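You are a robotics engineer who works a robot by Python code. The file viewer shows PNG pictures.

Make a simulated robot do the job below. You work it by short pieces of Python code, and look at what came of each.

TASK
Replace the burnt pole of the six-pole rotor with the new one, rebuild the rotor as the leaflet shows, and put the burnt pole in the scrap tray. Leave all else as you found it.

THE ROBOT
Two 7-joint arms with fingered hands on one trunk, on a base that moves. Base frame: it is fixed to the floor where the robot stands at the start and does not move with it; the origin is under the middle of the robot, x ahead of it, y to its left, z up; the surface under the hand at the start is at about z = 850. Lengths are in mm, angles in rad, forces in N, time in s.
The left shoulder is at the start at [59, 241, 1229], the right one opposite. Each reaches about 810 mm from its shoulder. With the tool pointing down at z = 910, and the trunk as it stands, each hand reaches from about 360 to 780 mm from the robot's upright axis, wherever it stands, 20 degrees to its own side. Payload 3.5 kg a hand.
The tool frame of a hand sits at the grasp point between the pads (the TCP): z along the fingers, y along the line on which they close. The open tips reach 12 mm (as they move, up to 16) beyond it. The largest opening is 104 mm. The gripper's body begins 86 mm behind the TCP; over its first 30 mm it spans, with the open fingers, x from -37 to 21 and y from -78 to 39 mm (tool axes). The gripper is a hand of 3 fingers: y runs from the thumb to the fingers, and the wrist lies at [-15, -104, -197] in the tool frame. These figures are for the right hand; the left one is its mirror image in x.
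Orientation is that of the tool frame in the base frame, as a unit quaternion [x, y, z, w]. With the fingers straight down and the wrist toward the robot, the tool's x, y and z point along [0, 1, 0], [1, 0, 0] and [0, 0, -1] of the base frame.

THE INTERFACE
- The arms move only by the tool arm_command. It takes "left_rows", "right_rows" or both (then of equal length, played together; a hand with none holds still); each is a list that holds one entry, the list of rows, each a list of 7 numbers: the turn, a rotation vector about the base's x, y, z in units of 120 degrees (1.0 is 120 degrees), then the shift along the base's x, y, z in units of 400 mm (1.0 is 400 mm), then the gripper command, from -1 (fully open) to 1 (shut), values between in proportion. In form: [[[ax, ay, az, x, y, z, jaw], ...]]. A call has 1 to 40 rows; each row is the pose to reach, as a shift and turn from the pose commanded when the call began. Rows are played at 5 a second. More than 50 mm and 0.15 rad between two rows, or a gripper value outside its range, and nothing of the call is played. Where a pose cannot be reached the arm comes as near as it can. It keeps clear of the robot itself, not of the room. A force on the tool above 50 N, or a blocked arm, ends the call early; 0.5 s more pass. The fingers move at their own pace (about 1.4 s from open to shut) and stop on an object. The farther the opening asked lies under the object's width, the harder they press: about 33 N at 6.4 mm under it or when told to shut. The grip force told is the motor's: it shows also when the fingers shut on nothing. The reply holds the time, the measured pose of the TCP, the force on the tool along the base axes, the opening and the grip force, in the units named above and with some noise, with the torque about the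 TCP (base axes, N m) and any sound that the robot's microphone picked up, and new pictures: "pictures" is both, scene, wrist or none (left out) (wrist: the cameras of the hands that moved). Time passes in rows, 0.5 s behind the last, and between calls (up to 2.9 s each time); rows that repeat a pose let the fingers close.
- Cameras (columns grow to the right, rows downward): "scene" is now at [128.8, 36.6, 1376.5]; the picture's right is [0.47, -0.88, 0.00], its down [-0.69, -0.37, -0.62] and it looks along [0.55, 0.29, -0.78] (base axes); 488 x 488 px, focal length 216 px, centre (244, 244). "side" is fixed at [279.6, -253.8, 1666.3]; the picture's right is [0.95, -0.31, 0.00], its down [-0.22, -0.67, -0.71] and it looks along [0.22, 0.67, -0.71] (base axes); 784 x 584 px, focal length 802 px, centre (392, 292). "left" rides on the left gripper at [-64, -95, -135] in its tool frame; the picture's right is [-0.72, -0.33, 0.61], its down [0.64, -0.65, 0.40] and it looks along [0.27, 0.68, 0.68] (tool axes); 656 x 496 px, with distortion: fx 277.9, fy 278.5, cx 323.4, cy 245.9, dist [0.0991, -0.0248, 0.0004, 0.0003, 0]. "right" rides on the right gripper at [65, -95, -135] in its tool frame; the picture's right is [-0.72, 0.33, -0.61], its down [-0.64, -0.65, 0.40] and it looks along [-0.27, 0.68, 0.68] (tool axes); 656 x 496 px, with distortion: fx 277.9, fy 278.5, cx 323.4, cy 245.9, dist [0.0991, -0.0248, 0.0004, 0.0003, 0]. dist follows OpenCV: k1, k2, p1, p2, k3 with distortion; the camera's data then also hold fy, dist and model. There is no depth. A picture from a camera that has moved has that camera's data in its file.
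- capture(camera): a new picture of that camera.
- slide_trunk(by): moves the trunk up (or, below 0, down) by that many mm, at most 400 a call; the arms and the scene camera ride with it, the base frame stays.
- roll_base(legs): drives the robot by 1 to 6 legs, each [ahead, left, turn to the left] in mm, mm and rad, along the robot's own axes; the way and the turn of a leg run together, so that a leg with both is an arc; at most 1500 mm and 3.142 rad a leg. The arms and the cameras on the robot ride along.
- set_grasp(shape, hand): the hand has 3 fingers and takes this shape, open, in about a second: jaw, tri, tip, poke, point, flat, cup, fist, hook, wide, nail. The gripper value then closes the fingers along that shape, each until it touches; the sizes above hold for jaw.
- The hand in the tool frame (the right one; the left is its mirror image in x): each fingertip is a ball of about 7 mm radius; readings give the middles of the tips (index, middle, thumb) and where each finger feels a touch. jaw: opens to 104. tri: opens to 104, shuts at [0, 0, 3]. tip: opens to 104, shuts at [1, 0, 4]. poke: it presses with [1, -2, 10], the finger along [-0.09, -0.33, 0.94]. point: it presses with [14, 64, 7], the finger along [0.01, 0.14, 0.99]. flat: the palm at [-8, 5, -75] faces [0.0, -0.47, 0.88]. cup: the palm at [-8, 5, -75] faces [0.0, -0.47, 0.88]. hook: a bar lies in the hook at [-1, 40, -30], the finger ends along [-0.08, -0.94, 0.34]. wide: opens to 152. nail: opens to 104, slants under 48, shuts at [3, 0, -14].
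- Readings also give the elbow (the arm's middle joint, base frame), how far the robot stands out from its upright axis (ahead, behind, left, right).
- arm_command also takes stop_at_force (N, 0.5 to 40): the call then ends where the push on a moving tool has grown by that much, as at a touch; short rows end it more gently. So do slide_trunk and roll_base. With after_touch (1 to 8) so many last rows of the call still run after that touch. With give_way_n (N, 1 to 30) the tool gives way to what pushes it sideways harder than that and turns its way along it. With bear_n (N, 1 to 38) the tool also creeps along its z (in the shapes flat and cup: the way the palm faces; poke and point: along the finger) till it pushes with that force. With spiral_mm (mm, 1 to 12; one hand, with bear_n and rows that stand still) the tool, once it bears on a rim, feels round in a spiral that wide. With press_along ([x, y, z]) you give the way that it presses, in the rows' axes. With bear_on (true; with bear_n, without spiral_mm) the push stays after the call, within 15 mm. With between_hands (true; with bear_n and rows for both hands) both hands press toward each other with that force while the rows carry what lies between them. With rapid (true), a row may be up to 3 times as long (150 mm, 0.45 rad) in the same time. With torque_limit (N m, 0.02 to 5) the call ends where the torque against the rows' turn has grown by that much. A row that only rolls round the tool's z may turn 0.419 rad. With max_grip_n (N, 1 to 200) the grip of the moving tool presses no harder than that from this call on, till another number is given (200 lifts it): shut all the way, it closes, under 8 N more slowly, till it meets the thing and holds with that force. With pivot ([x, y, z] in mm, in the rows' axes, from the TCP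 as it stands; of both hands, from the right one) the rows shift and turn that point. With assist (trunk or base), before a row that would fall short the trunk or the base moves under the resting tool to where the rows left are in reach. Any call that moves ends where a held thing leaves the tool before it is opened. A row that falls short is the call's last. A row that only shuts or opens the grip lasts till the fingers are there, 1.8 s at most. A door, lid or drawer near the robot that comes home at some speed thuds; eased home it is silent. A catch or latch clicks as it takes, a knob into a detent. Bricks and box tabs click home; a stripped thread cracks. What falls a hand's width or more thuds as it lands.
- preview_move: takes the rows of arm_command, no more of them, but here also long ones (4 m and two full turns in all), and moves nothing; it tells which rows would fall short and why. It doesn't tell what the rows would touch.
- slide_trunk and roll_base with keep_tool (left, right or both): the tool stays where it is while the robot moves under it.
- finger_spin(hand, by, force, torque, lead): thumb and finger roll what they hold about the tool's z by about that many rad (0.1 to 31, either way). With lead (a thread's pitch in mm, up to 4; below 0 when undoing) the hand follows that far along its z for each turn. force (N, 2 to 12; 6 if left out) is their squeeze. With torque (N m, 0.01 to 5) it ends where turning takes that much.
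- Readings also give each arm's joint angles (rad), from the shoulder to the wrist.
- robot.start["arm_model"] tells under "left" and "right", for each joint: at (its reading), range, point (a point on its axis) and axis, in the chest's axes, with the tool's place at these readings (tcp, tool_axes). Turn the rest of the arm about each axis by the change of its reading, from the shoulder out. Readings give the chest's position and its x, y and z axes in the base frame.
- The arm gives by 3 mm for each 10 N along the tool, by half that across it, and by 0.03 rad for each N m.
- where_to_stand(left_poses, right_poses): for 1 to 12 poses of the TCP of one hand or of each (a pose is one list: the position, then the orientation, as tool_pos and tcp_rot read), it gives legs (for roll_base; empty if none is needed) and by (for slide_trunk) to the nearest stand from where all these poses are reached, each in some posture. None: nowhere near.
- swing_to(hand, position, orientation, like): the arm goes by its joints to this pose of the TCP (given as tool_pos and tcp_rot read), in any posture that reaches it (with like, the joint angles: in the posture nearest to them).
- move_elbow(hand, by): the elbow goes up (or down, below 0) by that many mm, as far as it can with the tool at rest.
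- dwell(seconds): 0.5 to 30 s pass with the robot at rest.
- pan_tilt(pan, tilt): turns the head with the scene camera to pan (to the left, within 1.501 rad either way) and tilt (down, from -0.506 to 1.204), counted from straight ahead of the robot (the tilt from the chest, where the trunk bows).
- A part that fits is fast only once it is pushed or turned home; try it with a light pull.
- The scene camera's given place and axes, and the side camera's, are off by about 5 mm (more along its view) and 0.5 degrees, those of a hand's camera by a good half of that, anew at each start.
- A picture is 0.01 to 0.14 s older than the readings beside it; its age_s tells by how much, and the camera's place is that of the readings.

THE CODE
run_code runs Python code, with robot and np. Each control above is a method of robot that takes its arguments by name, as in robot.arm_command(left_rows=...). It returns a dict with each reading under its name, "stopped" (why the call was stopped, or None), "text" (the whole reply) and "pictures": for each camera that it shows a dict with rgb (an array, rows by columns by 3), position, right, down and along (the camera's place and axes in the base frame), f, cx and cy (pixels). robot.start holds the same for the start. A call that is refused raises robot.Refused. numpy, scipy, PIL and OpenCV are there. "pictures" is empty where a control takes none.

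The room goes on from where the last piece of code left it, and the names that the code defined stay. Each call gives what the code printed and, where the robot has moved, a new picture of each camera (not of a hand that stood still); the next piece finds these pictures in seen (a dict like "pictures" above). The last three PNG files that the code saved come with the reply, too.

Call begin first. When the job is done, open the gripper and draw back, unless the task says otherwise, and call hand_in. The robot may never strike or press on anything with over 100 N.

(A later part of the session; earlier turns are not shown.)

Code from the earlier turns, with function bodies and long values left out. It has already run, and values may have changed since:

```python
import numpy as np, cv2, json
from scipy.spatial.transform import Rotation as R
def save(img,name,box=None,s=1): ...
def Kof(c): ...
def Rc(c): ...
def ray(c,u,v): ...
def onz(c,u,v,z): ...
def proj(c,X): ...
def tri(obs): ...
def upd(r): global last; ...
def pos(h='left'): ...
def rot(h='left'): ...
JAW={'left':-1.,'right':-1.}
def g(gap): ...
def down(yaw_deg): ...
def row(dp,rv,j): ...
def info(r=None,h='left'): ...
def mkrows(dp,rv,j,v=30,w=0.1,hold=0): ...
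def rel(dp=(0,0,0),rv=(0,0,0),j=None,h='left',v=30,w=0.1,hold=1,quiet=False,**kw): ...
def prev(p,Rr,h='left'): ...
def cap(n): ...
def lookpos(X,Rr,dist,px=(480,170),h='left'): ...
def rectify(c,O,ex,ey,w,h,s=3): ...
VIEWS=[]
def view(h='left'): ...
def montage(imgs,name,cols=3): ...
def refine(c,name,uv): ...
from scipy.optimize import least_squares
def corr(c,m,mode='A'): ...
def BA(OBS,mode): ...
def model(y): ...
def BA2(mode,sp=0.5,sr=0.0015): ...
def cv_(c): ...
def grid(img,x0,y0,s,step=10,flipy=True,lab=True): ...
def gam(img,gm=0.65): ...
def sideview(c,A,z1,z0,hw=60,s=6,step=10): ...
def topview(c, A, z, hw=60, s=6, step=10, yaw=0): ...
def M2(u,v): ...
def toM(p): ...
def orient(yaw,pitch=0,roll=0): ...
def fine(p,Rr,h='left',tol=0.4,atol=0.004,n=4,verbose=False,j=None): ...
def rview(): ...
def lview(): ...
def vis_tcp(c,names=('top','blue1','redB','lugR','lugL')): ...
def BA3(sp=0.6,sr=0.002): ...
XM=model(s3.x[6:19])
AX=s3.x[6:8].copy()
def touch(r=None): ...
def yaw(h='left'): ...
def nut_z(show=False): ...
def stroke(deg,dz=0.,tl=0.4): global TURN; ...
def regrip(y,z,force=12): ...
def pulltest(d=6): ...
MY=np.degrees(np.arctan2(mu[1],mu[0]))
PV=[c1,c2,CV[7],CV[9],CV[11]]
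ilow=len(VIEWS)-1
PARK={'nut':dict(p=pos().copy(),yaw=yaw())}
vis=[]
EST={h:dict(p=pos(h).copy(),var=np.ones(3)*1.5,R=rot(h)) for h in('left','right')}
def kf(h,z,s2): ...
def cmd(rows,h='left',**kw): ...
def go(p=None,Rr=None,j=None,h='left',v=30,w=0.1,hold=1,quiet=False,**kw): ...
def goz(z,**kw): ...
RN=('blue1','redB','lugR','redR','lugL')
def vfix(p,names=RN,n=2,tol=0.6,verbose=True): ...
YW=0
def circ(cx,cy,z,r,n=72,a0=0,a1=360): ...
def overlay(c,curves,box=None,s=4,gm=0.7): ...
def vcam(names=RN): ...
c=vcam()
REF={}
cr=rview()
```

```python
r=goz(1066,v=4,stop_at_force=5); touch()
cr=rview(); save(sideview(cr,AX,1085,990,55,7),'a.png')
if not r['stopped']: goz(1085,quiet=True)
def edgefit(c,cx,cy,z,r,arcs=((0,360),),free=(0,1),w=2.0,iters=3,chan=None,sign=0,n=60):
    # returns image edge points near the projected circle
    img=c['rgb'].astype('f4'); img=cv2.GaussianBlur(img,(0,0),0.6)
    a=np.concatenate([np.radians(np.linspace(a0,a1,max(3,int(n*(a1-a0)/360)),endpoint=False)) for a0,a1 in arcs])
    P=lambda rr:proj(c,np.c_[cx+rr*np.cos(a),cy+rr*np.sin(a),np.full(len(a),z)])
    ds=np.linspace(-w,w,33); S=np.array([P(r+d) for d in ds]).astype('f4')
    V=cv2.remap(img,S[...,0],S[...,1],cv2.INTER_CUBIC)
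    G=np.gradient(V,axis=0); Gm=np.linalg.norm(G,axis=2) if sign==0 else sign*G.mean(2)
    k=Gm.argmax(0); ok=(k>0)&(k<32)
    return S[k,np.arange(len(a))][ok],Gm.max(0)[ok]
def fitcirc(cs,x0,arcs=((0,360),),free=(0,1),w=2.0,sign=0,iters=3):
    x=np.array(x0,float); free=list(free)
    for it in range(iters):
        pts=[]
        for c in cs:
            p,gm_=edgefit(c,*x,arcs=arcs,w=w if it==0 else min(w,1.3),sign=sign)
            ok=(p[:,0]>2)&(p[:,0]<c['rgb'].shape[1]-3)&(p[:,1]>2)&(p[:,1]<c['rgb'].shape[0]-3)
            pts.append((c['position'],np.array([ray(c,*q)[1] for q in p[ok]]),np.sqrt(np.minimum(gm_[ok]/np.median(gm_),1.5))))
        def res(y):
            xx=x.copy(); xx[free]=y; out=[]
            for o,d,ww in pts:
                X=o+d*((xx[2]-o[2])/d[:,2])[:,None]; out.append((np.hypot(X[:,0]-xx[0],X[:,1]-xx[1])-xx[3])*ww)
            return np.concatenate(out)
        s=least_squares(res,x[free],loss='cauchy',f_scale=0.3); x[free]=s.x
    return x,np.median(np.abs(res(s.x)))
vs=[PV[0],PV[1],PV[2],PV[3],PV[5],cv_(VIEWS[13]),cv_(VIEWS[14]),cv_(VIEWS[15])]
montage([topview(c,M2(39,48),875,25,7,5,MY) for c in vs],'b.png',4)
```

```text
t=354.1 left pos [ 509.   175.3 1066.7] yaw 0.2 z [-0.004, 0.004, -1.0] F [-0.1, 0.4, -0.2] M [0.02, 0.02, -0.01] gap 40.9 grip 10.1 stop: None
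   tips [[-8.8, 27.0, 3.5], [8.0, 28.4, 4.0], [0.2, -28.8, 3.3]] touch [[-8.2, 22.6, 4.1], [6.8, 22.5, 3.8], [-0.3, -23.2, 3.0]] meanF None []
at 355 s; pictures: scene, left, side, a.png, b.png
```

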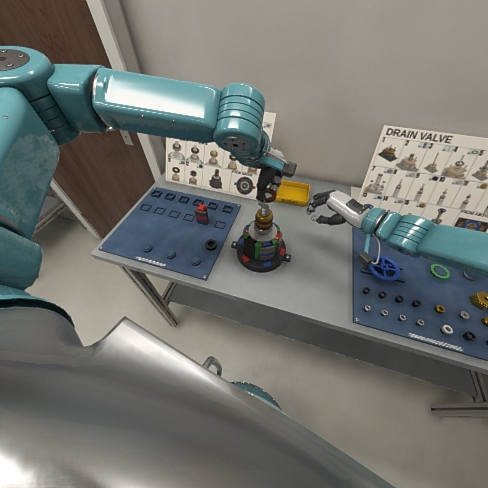

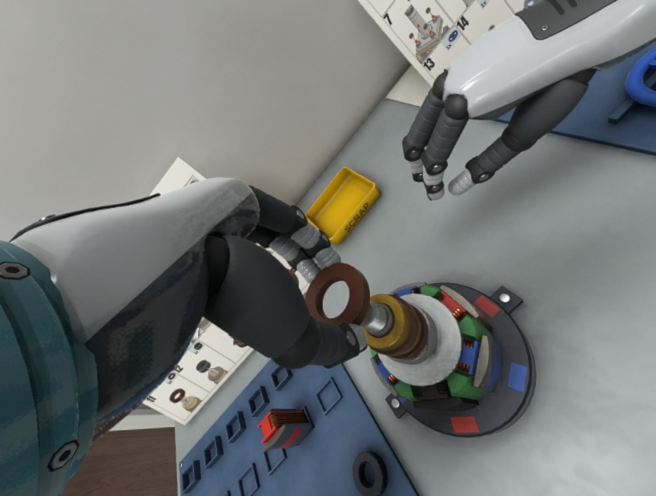

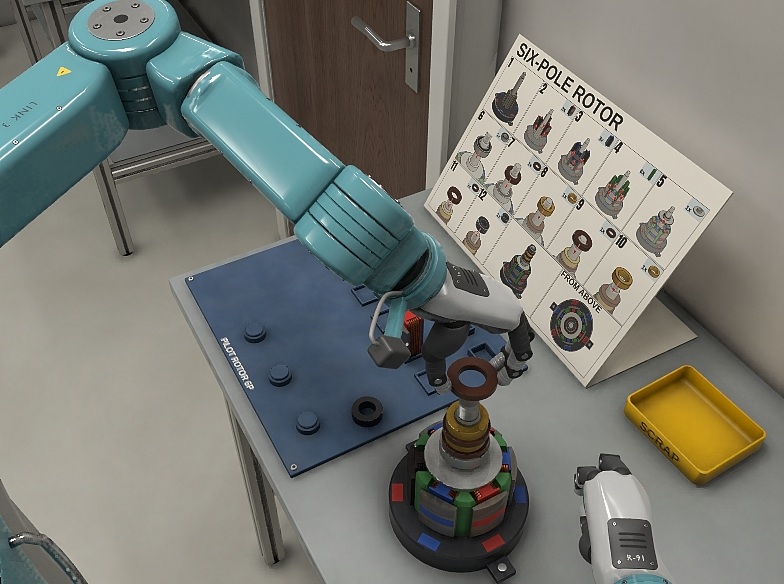

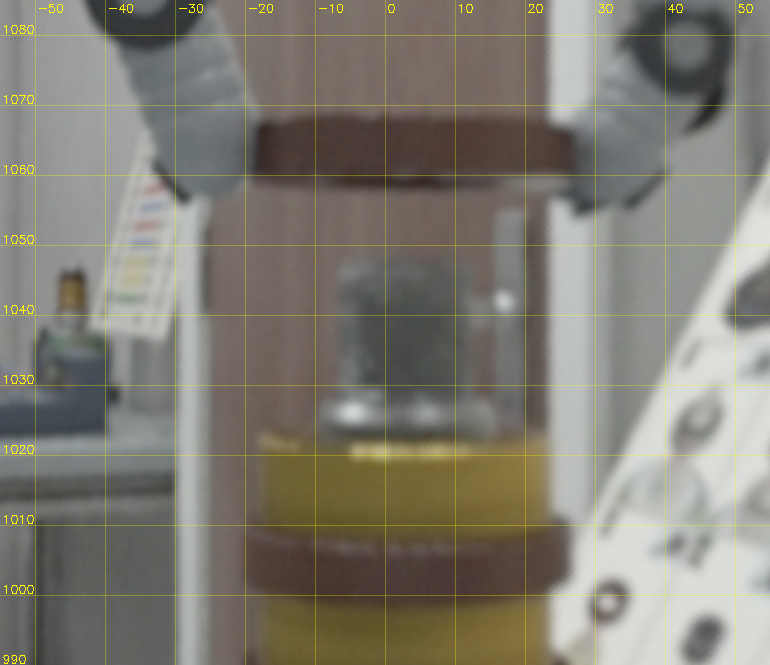

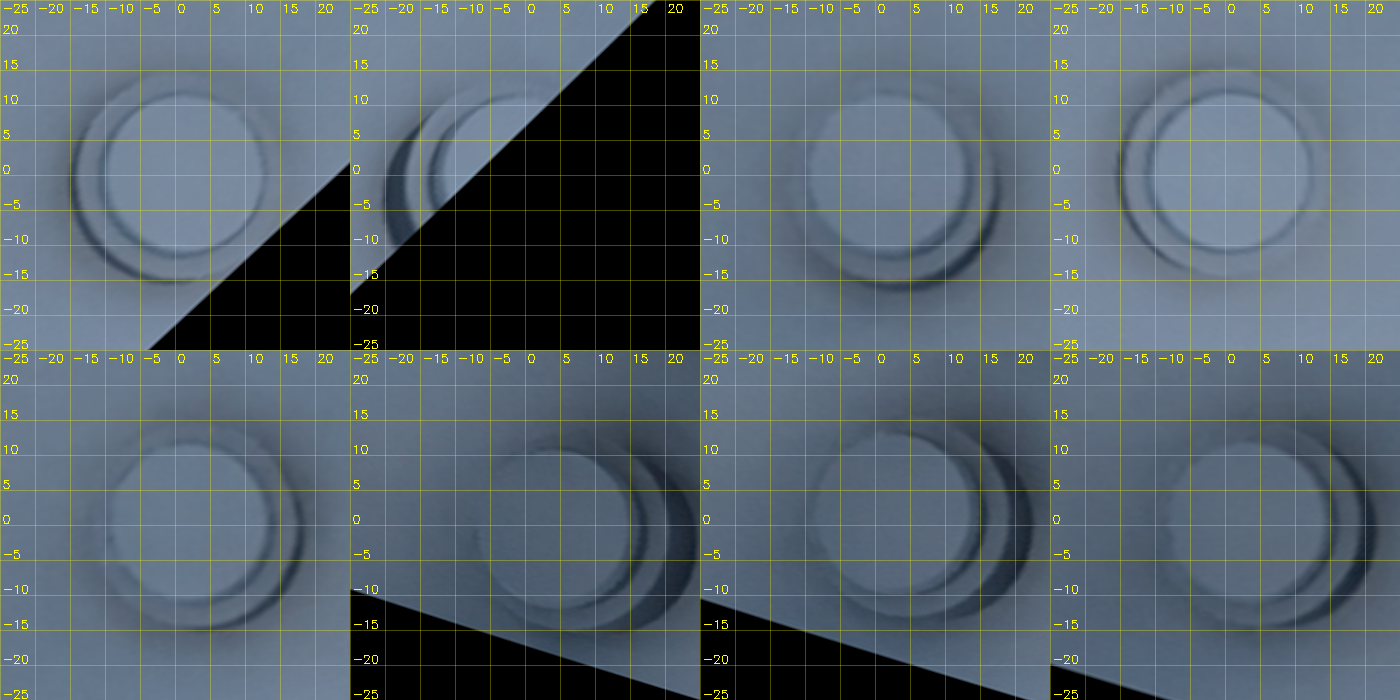

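```python
PEG=[]
for v0,cs in [(47,[vs[0],vs[2],vs[3],vs[4],vs[6],vs[7]]),(130.5,[PV[0],PV[1],PV[2],PV[3],PV[4],PV[5]]),(214,[PV[0],PV[1],PV[4]])]:
    x,e=fitcirc(cs,[*M2(39.3,v0),871.5,11.2],free=(0,1,2,3),sign=-1,w=1.8,iters=4); print(x,toM(x),e); PEG.append(x)
go(np.r_[M2(70,50),1085],down(MY))
go(np.r_[PEG[0][:2],960],down(MY))
go(np.r_[PEG[0][:2],910],down(MY),v=15)
c=lview(); x,e=fitcirc([c],PEG[0],sign=-1); print('peg seen',x-PEG[0],e,'tp',c['tp']-np.r_[PEG[0][:2],0],'est',EST['left']['p']-np.r_[PEG[0][:2],0])
def held(c,zt,r,arcs=((-200,-10),),w=2.0,free=(0,1),sign=0,off=(0,0)):
    # circle of the held part's top (zt above the TCP): offset from the TCP in base axes
    y=np.degrees(np.arctan2(*R.from_quat(c['tq']).apply([0,1,0])[[1,0]]))
    x,e=fitcirc([c],[c['tp'][0]+off[0],c['tp'][1]+off[1],c['tp'][2]+zt,r],arcs=[(a+y,b+y) for a,b in arcs],free=free,w=w,sign=sign); return x,e
xw,e=held(c,0.5,12.9,arcs=((0,360),)); print('hole',xw[:3]-c['tp'],e)
xr,e=held(REF['w3'],0.5,23.3,arcs=((-60,110),)); print('ref',xr[:3]-REF['w3']['tp'],e)
xo,e=held(c,0.5,23.3,arcs=((-60,110),)); print('outer',xo[:3]-c['tp'],e)
save(overlay(c,[circ(*x,30),circ(*xw,30),circ(*xo,50)],s=7),'a.png')
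```

```text
[375.14 332.88 872.43  11.07] [39.77 46.54] 0.22922966171299747
[359.68 416.86 870.97  11.19] [ 39.99 131.94] 0.26010210862419975
[344.12 500.81 870.46  11.16] [ 40.1  217.32] 0.22543771158753767
t=356.7 left pos [ 407.1  341.6 1084.3] yaw 10.4 z [0.002, -0.004, -1.0] F [-0.6, -0.1, -0.2] M [0.03, -0.01, 0.01] gap 40.9 grip 10.0 stop: None
t=358.1 left pos [376.1 332.5 958.9] yaw 10.5 z [0.002, -0.004, -1.0] F [0.4, -0.1, 0.1] M [0.02, -0.04, 0.01] gap 40.7 grip 10.5 stop: None
t=359.6 left pos [377.  332.3 911. ] yaw 10.5 z [0.002, -0.004, -1.0] F [-0.8, -0.4, -0.2] M [0.0, -0.02, 0.03] gap 40.9 grip 9.8 stop: None
code35:22: RuntimeWarning: invalid value encountered in sqrt
  pts.append((c['position'],np.array([ray(c,*q)[1] for q in p[ok]]),np.sqrt(np.minimum(gm_[ok]/np.median(gm_),1.5))))
Traceback (most recent call last):
  File "code36", line 8, in <module>
    c=lview(); x,e=fitcirc([c],PEG[0],sign=-1); print('peg seen',x-PEG[0],e,'tp',c['tp']-np.r_[PEG[0][:2],0],'est',EST['left']['p']-np.r_[PEG[0][:2],0])
                   ~~~~~~~^^^^^^^^^^^^^^^^^^^^
  File "code35", line 28, in fitcirc
    s=least_squares(res,x[free],loss='cauchy',f_scale=0.3); x[free]=s.x
ValueError: Residuals are not finite in the initial point.
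at 360 s; pictures: scene, left, side
```

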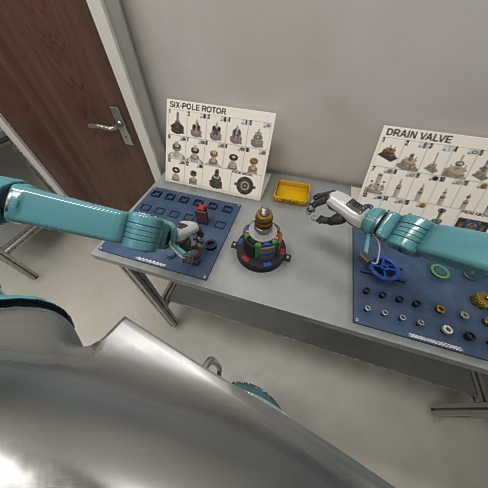

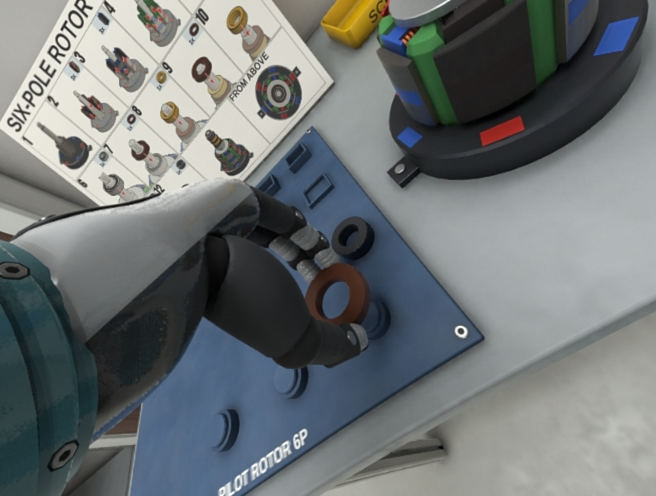

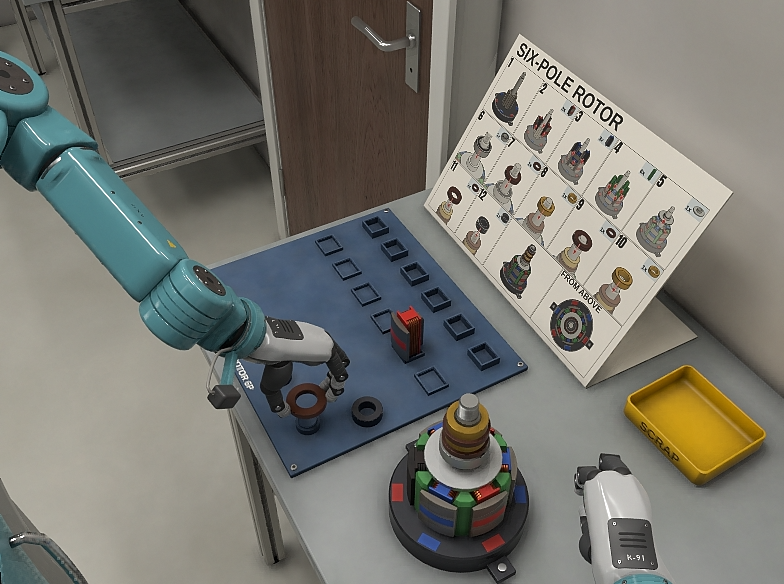

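```python
import inspect
def refine(c,name,uv):
    u,v=int(uv[0]),int(uv[1])
    dist=np.linalg.norm(XM[name]-c['position']) if name in XM else 300
    W=int(np.clip((22 if name[0] in 'rbt' else 10)*330/dist*(1.25 if u>500 else 1),8,55))
    x0,y0=max(u-W,0),max(v-W,0); im=c['rgb'][y0:v+W+1,x0:u+W+1].astype('f4'); s=6
    im=cv2.resize(im,None,fx=s,fy=s,interpolation=cv2.INTER_CUBIC)
    if name.startswith('red'): f=im[...,0]-im[...,1]
    elif name.startswith('blue'): f=im[...,2]-im[...,0]
    elif name[0]=='m': f=im[...,0]
    else: f=im.mean(2)
    cy,cx=int((v-y0+.5)*s),int((u-x0+.5)*s)
    if name[0]=='m':
        hi=f[cy-4*s:cy+4*s,cx-4*s:cx+4*s].max(); lo=np.percentile(f,40)
    else:
        hi=np.median(f[cy-2*s:cy+2*s,cx-2*s:cx+2*s]); lo=np.percentile(f,30 if name!='top' else 15)
    m=(f>(hi+lo)/2).astype('u1'); n,lab,st,ce=cv2.connectedComponentsWithStats(m)
    k=1+np.argmin([np.hypot(ce[i][0]-cx,ce[i][1]-cy)+(1e3 if st[i,4]<3*s*s else 0) for i in range(1,n)])
    cnt=max(cv2.findContours((lab==k).astype('u1'),cv2.RETR_EXTERNAL,cv2.CHAIN_APPROX_NONE)[0],key=len); hull=cv2.convexHull(cnt); M=cv2.moments(hull)
    px,py=M['m10']/M['m00'],M['m01']/M['m00']
    vis=np.clip(im,0,255).astype('u1').copy(); cv2.drawContours(vis,[hull],0,(0,255,0),1)
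    return np.array([x0+(px+.5)/s-.5,y0+(py+.5)/s-.5]),cv2.resize(vis,(150,150))
def fitcirc(cs,x0,arcs=((0,360),),free=(0,1),w=2.0,sign=0,iters=3):
    x=np.array(x0,float); free=list(free)
    for it in range(iters):
        pts=[]
        for c in cs:
            p,gm_=edgefit(c,*x,arcs=arcs,w=w if it==0 else min(w,1.3),sign=sign)
            ok=(p[:,0]>2)&(p[:,0]<c['rgb'].shape[1]-3)&(p[:,1]>2)&(p[:,1]<c['rgb'].shape[0]-3)&(gm_>0)
            pts.append((c['position'],np.array([ray(c,*q)[1] for q in p[ok]]),np.sqrt(np.minimum(gm_[ok]/np.median(gm_[ok]),1.5))))
        def res(y):
            xx=x.copy(); xx[free]=y; out=[]
            for o,d,ww in pts:
                X=o+d*((xx[2]-o[2])/d[:,2])[:,None]; out.append((np.hypot(X[:,0]-xx[0],X[:,1]-xx[1])-xx[3])*ww)
            return np.concatenate(out)
        s=least_squares(res,x[free],loss='cauchy',f_scale=0.3); x[free]=s.x
    return x,np.median(np.abs(res(s.x)))
def held(c,zt,r,arcs=((-60,110),),w=2.0,free=(0,1),sign=0,off=(0,0)):
    y=np.degrees(np.arctan2(*R.from_quat(c['tq']).apply([0,1,0])[[1,0]]))
    return fitcirc([c],[c['tp'][0]+off[0],c['tp'][1]+off[1],c['tp'][2]+zt,r],arcs=[(a+y,b+y) for a,b in arcs],free=free,w=w,sign=sign)
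c=lview()
for nm in (('blue1','redB','blueL','lugL','mNR'),('blue1','redB','blueL','lugL')): print(vis_tcp(c,nm))
print(EST['left']['p'],PEG[0])
x,e=fitcirc([c],PEG[1],sign=-1,arcs=((130,330),)); print('peg2 seen',x-PEG[1],e)
xw,e=held(c,0.5,12.9,arcs=((0,360),)); print('hole',xw[:3]-c['tp'],e)
xr,e=held(REF['w3'],0.5,23.3); print('ref',xr[:3]-REF['w3']['tp'],e)
xo,e=held(c,0.5,23.3); print('outer',xo[:3]-c['tp'],e)
save(overlay(c,[circ(*PEG[0],30),circ(*PEG[1],30),circ(*xw,30),circ(*xo,50)],s=6),'a.png')
```

```text
(array([378.11, 333.  , 910.32]), array([-0.23, -0.11, -0.27]), np.float64(0.23239650601603146))
(array([378.46, 333.1 , 910.3 ]), array([-0.24, -0.04, -0.35]), np.float64(0.24559446893121342))
[375.36 332.81 910.12] [375.14 332.88 872.43  11.07]
peg2 seen [-0.03  0.22  0.    0.  ] 0.21886637878975723
hole [-0.98  0.    0.5 ] 0.30013732920761327
ref [ 0.01 -0.5   0.5 ] 0.16400616490166464
outer [0.05 0.21 0.5 ] 0.31733327328398386
at 360 s; pictures: a.png
```

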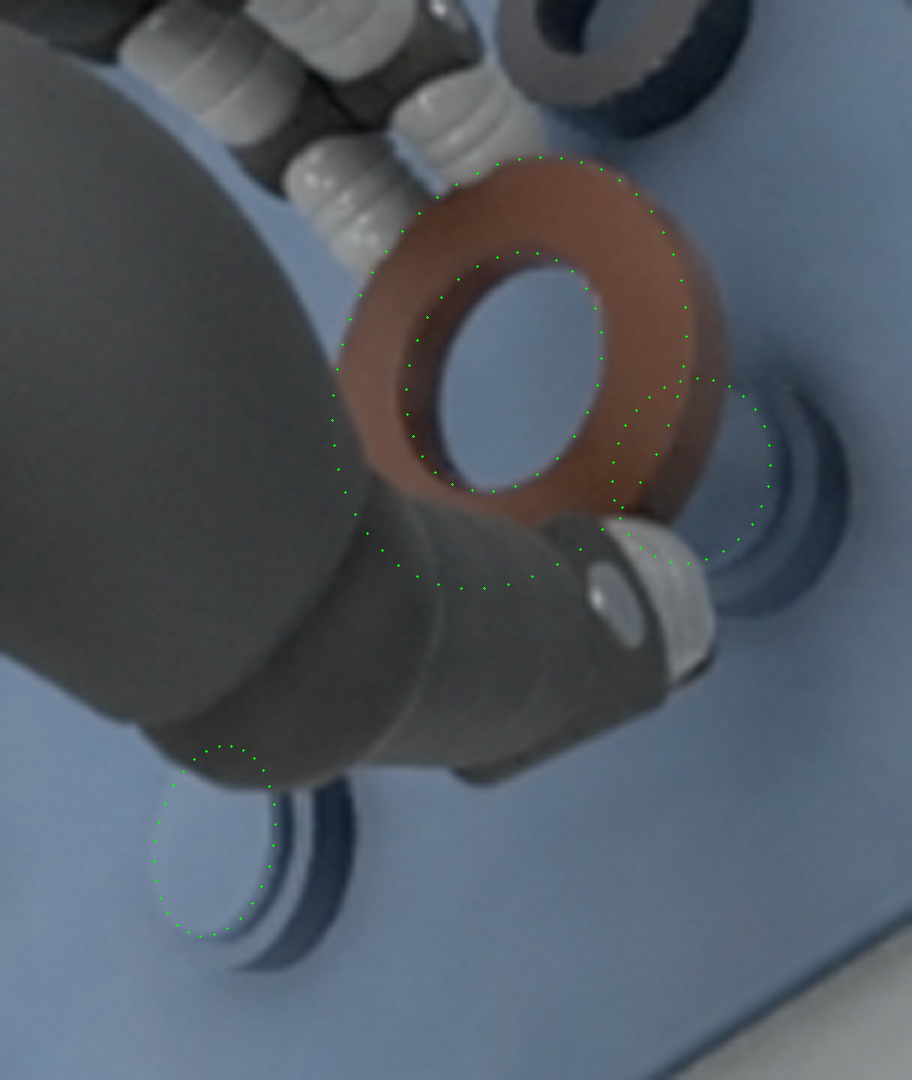

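```python
EST['left']['p']=np.array([377.4,332.7,910.5])
go(np.r_[PEG[0][:2]+[0.3,0],886],down(MY),v=8)
c=lview(); print(vis_tcp(c,('blue1','redB','blueL','lugL','mNR')))
a=overlay(c,[circ(*PEG[0],30),circ(*PEG[1],30)],box=(260,240,420,420),s=5)
r=rel((0,0,-16),v=1.0,hold=0,stop_at_force=2); touch()
c=lview(); print(vis_tcp(c,('blue1','redB','blueL','lugL','mNR')))
montage([a,overlay(c,[circ(*PEG[0],30),circ(*PEG[1],30)],box=(260,240,420,420),s=5)],'a.png',2)
```

```text
t=360.8 left pos [375.1 331.6 885.7] yaw 10.5 z [0.003, -0.003, -1.0] F [-0.3, 1.1, 0.1] M [0.0, 0.0, -0.03] gap 40.6 grip 9.6 stop: None
(array([376.38, 335.52, 877.96]), array([-5.66, -0.05, -0.95]), np.float64(3.2853630932535114))
t=364.3 left pos [373.6 332.6 875.6] yaw 10.5 z [0.002, -0.004, -1.0] F [-0.1, 0.3, -0.1] M [0.01, 0.0, -0.03] gap 40.5 grip 9.8 stop: stopped in row 15 (left hand): the force on the tool changed by as much as was asked; the commanded pose now lies on the row's line, as far along as the tool got
   tips [[-8.9, 27.3, 3.9], [8.0, 28.4, 4.0], [1.0, -28.5, 3.1]] touch [[-8.7, 22.1, 3.6], [6.6, 22.8, 4.3], [-0.2, -24.3, 2.9]] meanF None []
numpy/_core/fromnumeric.py:3860: RuntimeWarning: Mean of empty slice.
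  return _methods._mean(a, axis=axis, dtype=dtype,
numpy/_core/_methods.py:144: RuntimeWarning: invalid value encountered in divide
  ret = ret.dtype.type(ret / rcount)
Traceback (most recent call last):
  File "code38", line 7, in <module>
    c=lview(); print(vis_tcp(c,('blue1','redB','blueL','lugL','mNR')))
                     ~~~~~~~^^^^^^^^^^^^^^^^^^^^^^^^^^^^^^^^^^^^^^^^^
  File "code19", line 6, in vis_tcp
    ob={n:refine(c,n,proj(c,XM[n])[0]+.5)[0] for n in names}
          ~~~~~~^^^^^^^^^^^^^^^^^^^^^^^^^
  File "code37", line 19, in refine
    k=1+np.argmin([np.hypot(ce[i][0]-cx,ce[i][1]-cy)+(1e3 if st[i,4]<3*s*s else 0) for i in range(1,n)])
        ~~~~~~~~~^^^^^^^^^^^^^^^^^^^^^^^^^^^^^^^^^^^^^^^^^^^^^^^^^^^^^^^^^^^^^^^^^^^^^^^^^^^^^^^^^^^^^^^
ValueError: attempt to get argmin of an empty sequence
at 364 s; pictures: scene, left, side
```

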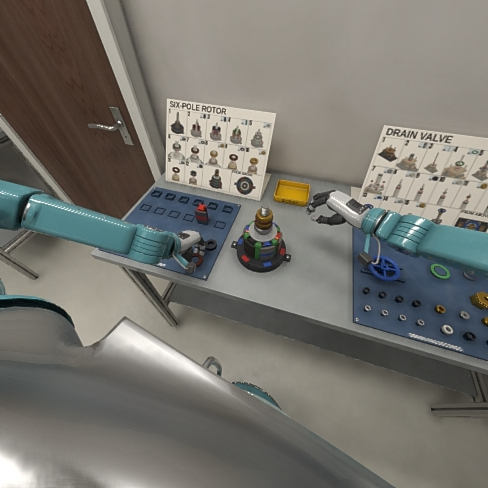

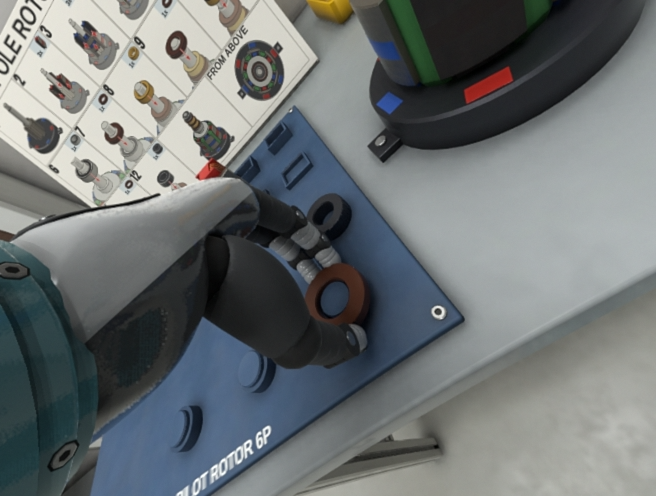

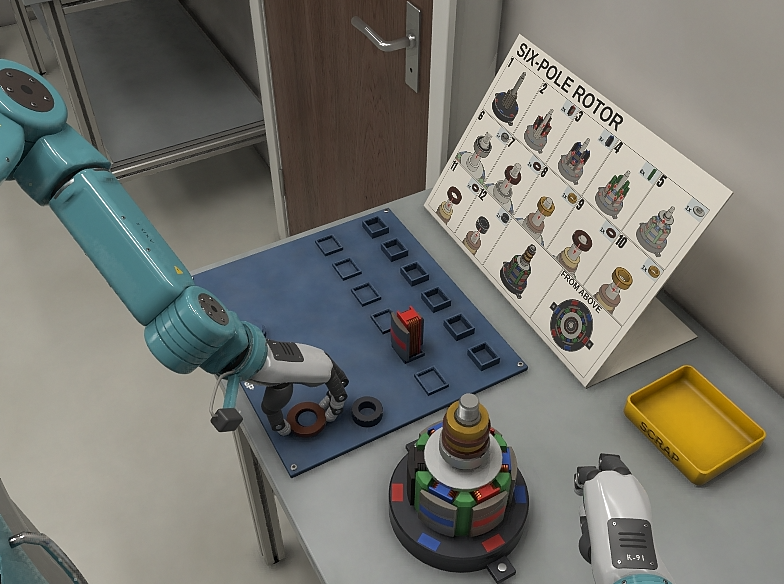

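```python
def vis_tcp(c,names=RN):
    ob={}
    for n in names:
        q=(XM[n]-c['position'])@Rc(c)
        if q[2]<30 or np.hypot(q[0],q[1])/q[2]>1.35: continue
        uv=proj(c,XM[n])[0]; mg=30 if n[0] in 'rb' else 12
        if not(mg<uv[0]<656-mg and mg<uv[1]<496-mg): continue
        try: p=refine(c,n,uv+.5)[0]
        except Exception: continue
        if np.linalg.norm(p-uv)<7: ob[n]=p
    while True:
        if len(ob)<3: return c['tp'],np.zeros(3),9.
        def res(x):
            d=dict(c); Q=R.from_rotvec(x[3:]); d['position']=c['tp']+x[:3]+Q.apply(c['position']-c['tp']); d['right'],d['down'],d['along']=(Q.as_matrix()@Rc(c)).T
            return np.concatenate([proj(d,XM[n])[0]-p for n,p in ob.items()]+[x[3:]/0.003*0.25,x[:3]/3*0.25])
        s=least_squares(res,np.zeros(6),x_scale=[1,1,1,.003,.003,.003]); e=np.linalg.norm(s.fun[:-6].reshape(-1,2),axis=1)
        if e.max()<0.7: break
        ob.pop(list(ob)[e.argmax()])
    return c['tp']+s.x[:3],np.degrees(s.x[3:]),float(np.sqrt(2*s.cost/len(ob)/2))
MN=('blue1','redB','blueL','lugL','mNR')
c=vcam(MN); print(c['tp'],c['err'])
a=overlay(c,[circ(*PEG[0],30),circ(*PEG[1],30)],box=(260,240,420,420),s=5)
PARK['w3']=dict(p=c['tp'].copy(),yaw=yaw())
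rel(j=g(64),hold=3); rel((0,0,35),v=10)
c=vcam(MN); print(c['tp'],c['err'])
x,e=fitcirc([c],[*PEG[0][:2],876,23.3],arcs=((-60,120),)); print(x,e)
montage([a,overlay(c,[circ(*x,40),circ(*PEG[0],30)],box=(280,240,440,420),s=5)],'a.png',2)
```

```text
[375.91 333.04 874.68] 0.2762399499458437
t=366.2 left pos [373.6 332.5 875.4] yaw 10.5 z [0.002, -0.004, -1.0] F [-0.9, 0.7, 0.6] M [0.0, -0.01, 0.05] gap 64.2 grip 0.0 stop: None
t=367.5 left pos [374.1 333.3 910.6] yaw 10.5 z [0.002, -0.004, -1.0] F [-0.3, 0.1, -0.3] M [0.03, 0.01, -0.01] gap 64.2 grip 0.0 stop: None
[375.17 333.42 910.36] 0.22714646341057387
[375.41 332.79 876.    23.3 ] 0.2972400526611715
at 367 s; pictures: scene, left, side, a.png
```

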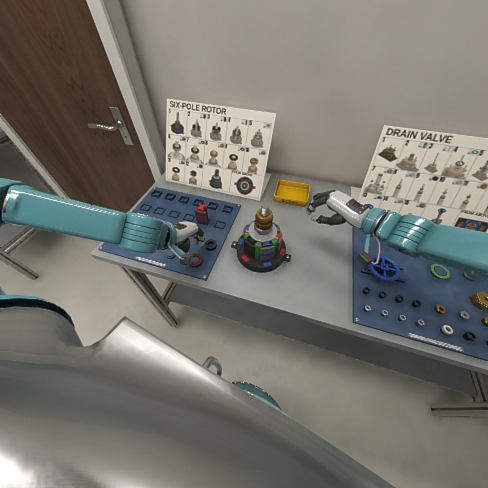

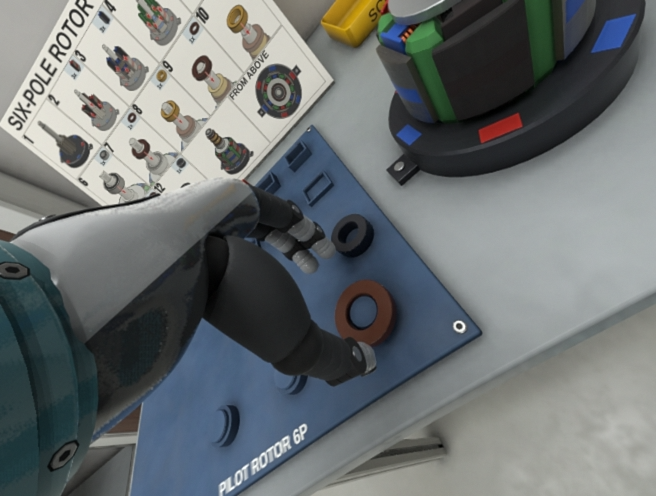

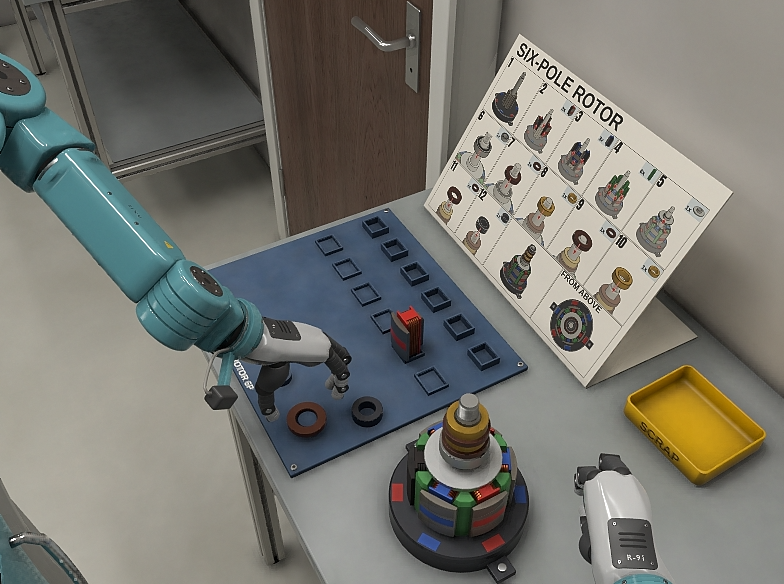

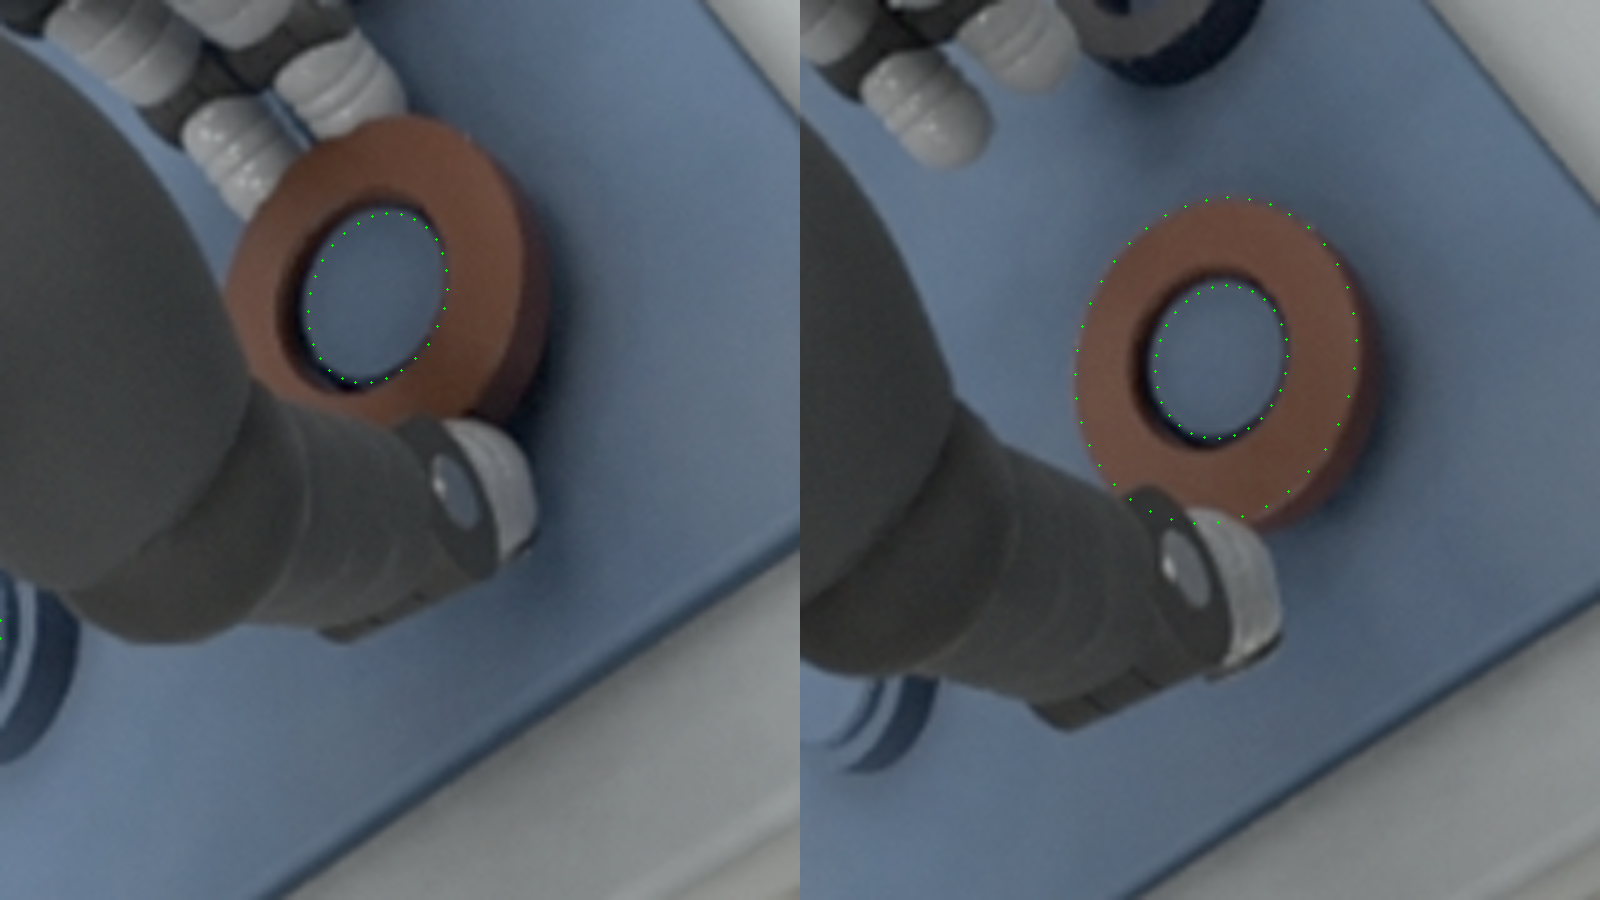

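```python
def vfix(p,names=RN,n=2,tol=0.6,verbose=True):
    for k in range(n+1):
        v=vis_tcp(lview(),names); e=np.array(p)-v[0]
        if v[2]>0.6 or np.linalg.norm(v[0]-pos())>5: raise RuntimeError(f'vision doubtful {v} {pos()}')
        if k==0: EST['left']['p']=v[0].copy(); EST['left']['var']=np.ones(3)*0.3
        if np.linalg.norm(e)<tol or k==n: break
        rel(e*(1 if k==0 else 0.8),v=8,quiet=True)
    if verbose: print('   vis',v[0],v[1],round(v[2],2),'est',EST['left']['p'])
    return v[0]
def over_shaft(gap=None,z=1085):
    if pos()[2]<z-10: goz(z,quiet=True)
    go(np.r_[AX,z],down(YW),j=None if gap is None else g(gap),quiet=True)
def take_off(name,z,dia,force=10):
    over_shaft(dia+17)
    go(np.r_[AX,1060],down(YW),v=15,quiet=True); vfix(np.r_[AX,1060],n=0)
    r=go(np.r_[AX,z+4],down(YW),v=6,stop_at_force=4,quiet=True); assert not r['stopped'],r['stopped']
    vfix(np.r_[AX,z])
    r=rel(j=g(dia-18),hold=5,max_grip_n=force); touch()
    REF[name]=vcam(); print('   grip at',REF[name]['tp'])
    return sideview(rview(),AX,1070,z-40,55,7)
def lift_off(z=1075):
    r=goz(z,v=4,stop_at_force=6); touch()
    return sideview(rview(),AX,1090,980,55,7)
a=take_off('r2',1023.3,42); b=lift_off(); montage([a,b],'a.png',2)
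```

```text
vis [ 506.54  175.66 1058.19] [-0.08  0.    0.15] 0.13 est [ 506.54  175.66 1058.19]
   vis [ 508.34  175.72 1022.68] [-0.13 -0.02  0.1 ] 0.19 est [ 508.07  174.93 1022.49]
t=376.5 left pos [ 507.5  174.3 1023.7] yaw 0.1 z [0.003, 0.0, -1.0] F [0.2, 0.8, 0.6] M [-0.01, -0.03, 0.0] gap 33.0 grip 10.0 stop: None
   tips [[-8.9, 23.0, 4.0], [8.1, 23.0, 4.0], [0.6, -26.0, 3.0]] touch [[-8.5, 19.2, 4.3], [7.3, 19.0, 3.5], [-0.7, -20.6, 3.3]] meanF [0.27, -0.32, -0.02] []
   grip at [ 508.62  175.69 1022.57]
t=379.9 left pos [ 506.9  174.  1077.6] yaw 0.1 z [0.003, 0.0, -1.0] F [-0.5, -0.6, -2.0] M [0.02, 0.01, -0.02] gap 33.0 grip 10.4 stop: None
   tips [[-7.6, 21.3, 4.0], [8.1, 23.0, 4.0], [0.6, -26.0, 3.0]] touch [[-7.5, 19.0, 3.8], [8.2, 18.9, 3.3], [0.0, -21.8, 3.5]] meanF None []
at 380 s; pictures: scene, left, side, a.png
```

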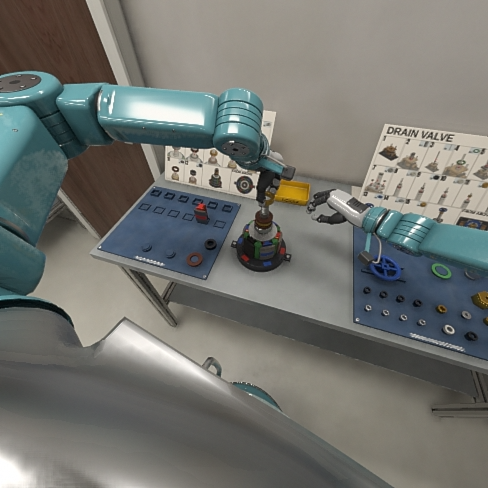

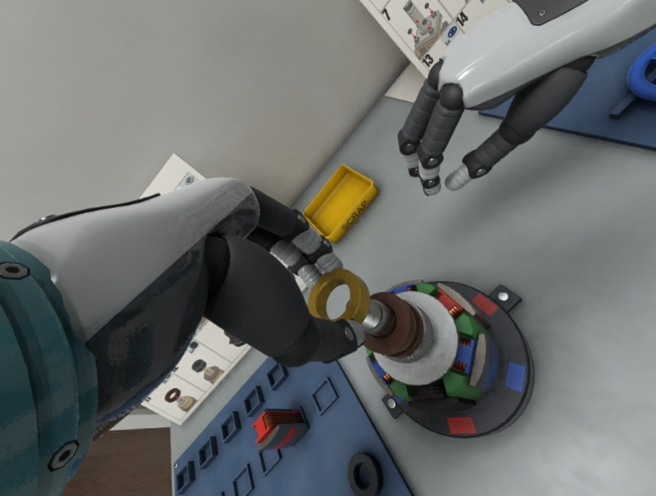

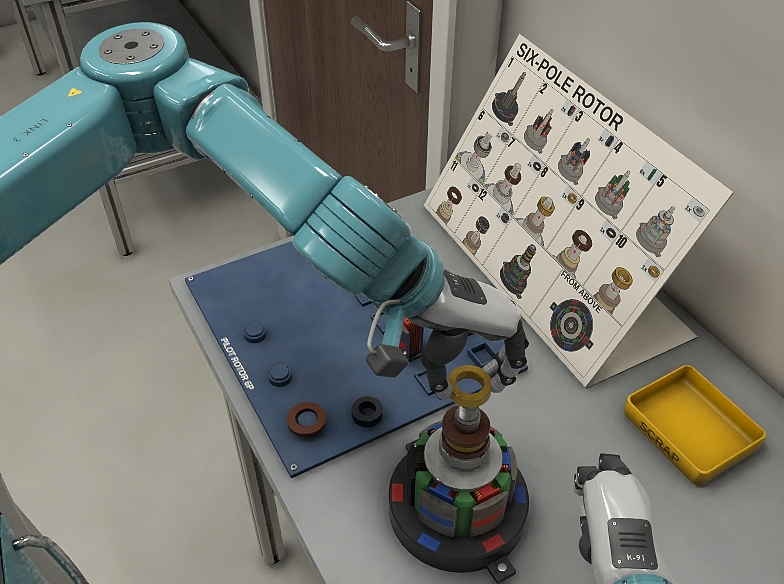

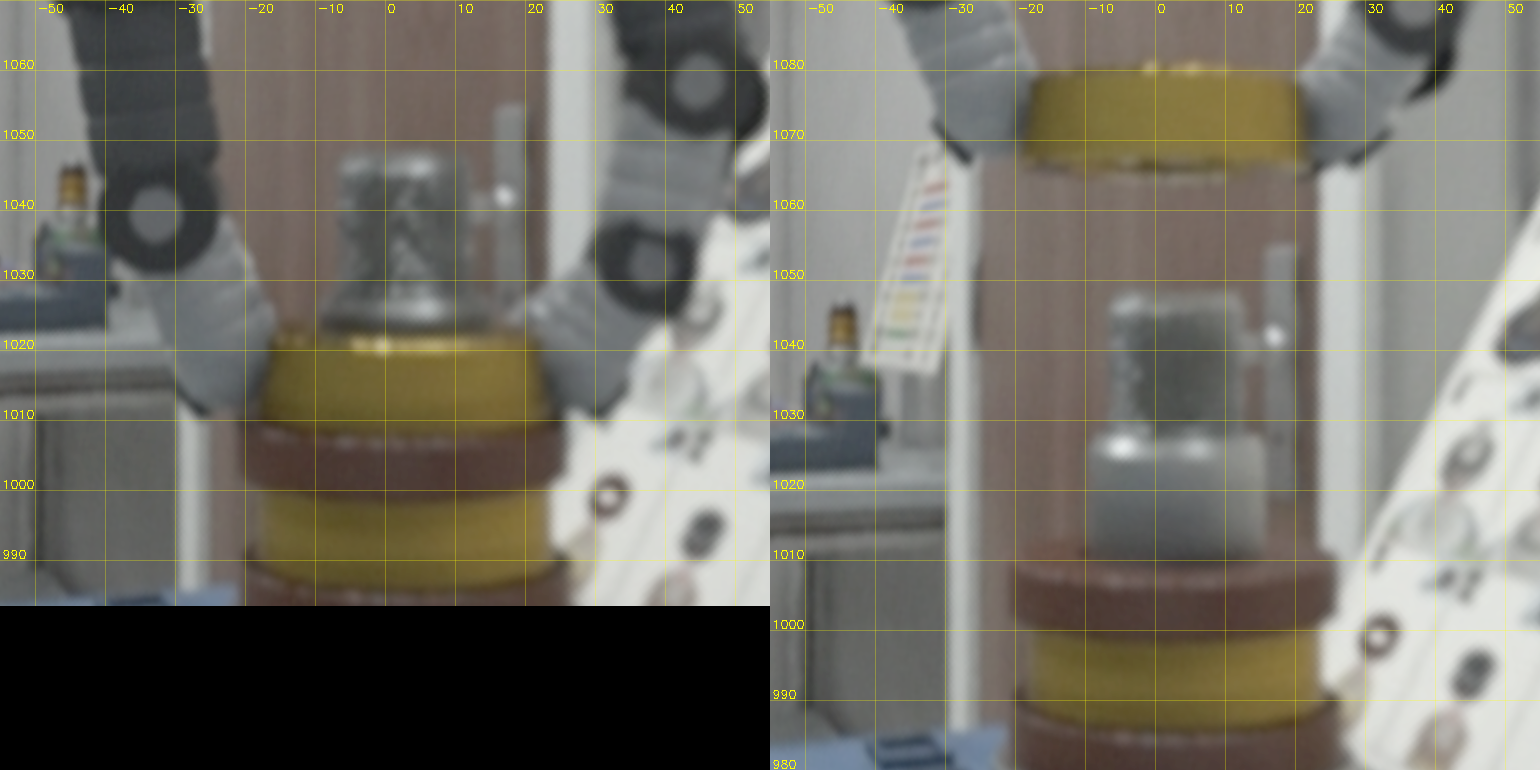

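```python
def park(name,xy,ztouch,dia):
    goz(1085,quiet=True)
    go(np.r_[M2(100,40),1085],down(MY),quiet=True)
    go(np.r_[xy,990],down(MY),quiet=True)
    go(np.r_[xy,ztouch+40],down(MY),v=20,quiet=True)
    go(np.r_[xy,ztouch+9],down(MY),v=10,quiet=True)
    r=rel((0,0,-17),v=1.2,hold=0,stop_at_force=2); touch()
    assert r['stopped'] and abs(pos()[2]-ztouch)<4
    PARK[name]=dict(p=EST['left']['p'].copy(),rd=pos().copy(),yaw=yaw(),c=lview())
    rel(j=g(dia+17),hold=3,quiet=True); rel((0,0,35),v=10,quiet=True)
    return lview()
c=park('r2',M2(115,170),871,42)
a=overlay(c,[circ(*M2(115,170),872,21,40)],box=(280,240,440,420),s=4)
a2=take_off('w2',1010.7,47); b=lift_off(); montage([a,a2,b],'a.png',3)
```

```text
t=389.2 left pos [424.9 466.4 870.7] yaw 10.4 z [-0.001, -0.002, -1.0] F [0.8, -0.8, 0.2] M [0.01, -0.05, -0.04] gap 32.7 grip 10.0 stop: stopped in row 11 (left hand): the force on the tool changed by as much as was asked; the commanded pose now lies on the row's line, as far along as the tool got
   tips [[-7.6, 21.3, 4.0], [9.0, 22.3, 3.9], [0.6, -26.8, 3.4]] touch [[-7.3, 18.7, 4.6], [8.3, 18.5, 6.3], [-0.2, -22.5, 2.8]] meanF None []
   vis [ 509.31  175.95 1060.23] [-0.08 -0.    0.03] 0.14 est [ 509.31  175.95 1060.23]
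   vis [ 507.78  174.07 1011.03] [-0.12 -0.    0.02] 0.18 est [ 508.02  175.67 1010.68]
t=403.0 left pos [ 507.5  173.4 1012.6] yaw 0.1 z [0.0, -0.003, -1.0] F [0.4, 0.1, 0.0] M [0.0, 0.01, 0.05] gap 41.9 grip 9.7 stop: None
   tips [[-9.3, 26.8, 3.8], [8.8, 27.7, 4.2], [-0.3, -29.0, 3.3]] touch [[-8.5, 22.1, 4.2], [7.2, 23.4, 3.8], [-0.1, -22.7, 2.5]] meanF [0.13, 0.11, -0.03] []
   grip at [ 507.62  174.1  1011.06]
t=406.8 left pos [ 506.8  173.  1076.4] yaw 0.1 z [0.0, -0.003, -1.0] F [-0.4, -0.1, -1.0] M [0.0, -0.02, -0.04] gap 41.9 grip 9.7 stop: None
   tips [[-9.3, 26.8, 3.8], [8.8, 27.7, 4.2], [-0.3, -29.0, 3.3]] touch [[-8.2, 21.9, 4.6], [7.1, 24.2, 3.8], [0.3, -23.0, 2.8]] meanF None []
at 407 s; pictures: scene, left, side
```

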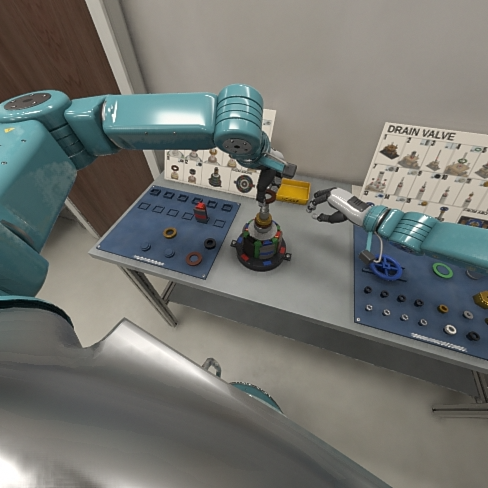

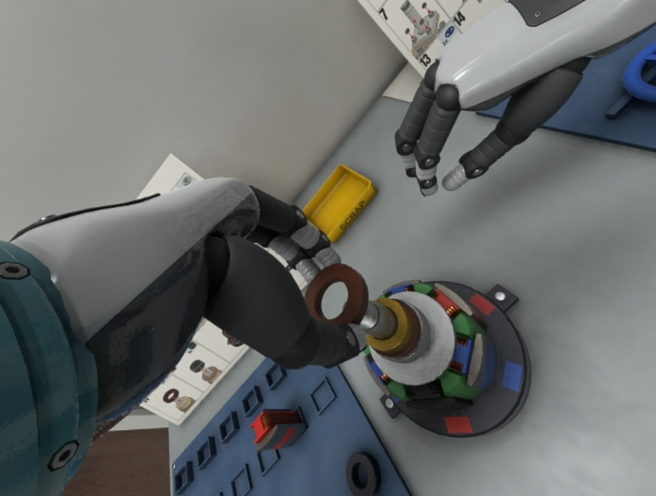

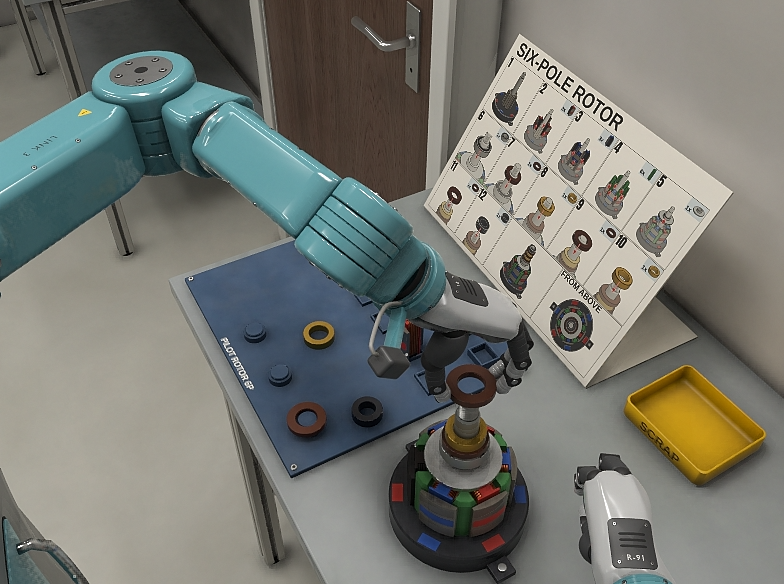

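```python
for k in range(3): PEG[k][2]=871.3; PEG[k][3]=11.15
def to_peg(name,k):
    goz(1085,quiet=True)
    go(np.r_[M2(100,40),1085],down(MY),quiet=True)
    go(np.r_[PEG[k][:2],990],down(MY),quiet=True)
    go(np.r_[PEG[k][:2],935],down(MY),v=20,quiet=True)
    c=lview(); x,e=fitcirc([c],PEG[k],sign=-1,w=2.5,arcs=((-120,120),)); xo,e2=held(c,0.3,23.3)
    v=vis_tcp(c,MN)
    print('peg-held',x[:2]-xo[:2],'held',xo[:2]-c['tp'][:2],'fit',e,e2,'| by marks',PEG[k][:2]-v[0][:2]-(xo[:2]-c['tp'][:2]),v[2])
    return overlay(c,[circ(*x,30),circ(*xo,50)],box=(280,240,440,420),s=4),x[:2]-xo[:2]
a,d=to_peg('w2',1); save(a,'a.png')
```

```text
peg-held [-0.03 -0.28] held [0.4  1.26] fit 0.1239694818426179 0.2217662226692603 | by marks [-0.62  0.51] 9.0
at 412 s; pictures: scene, left, side, a.png
```

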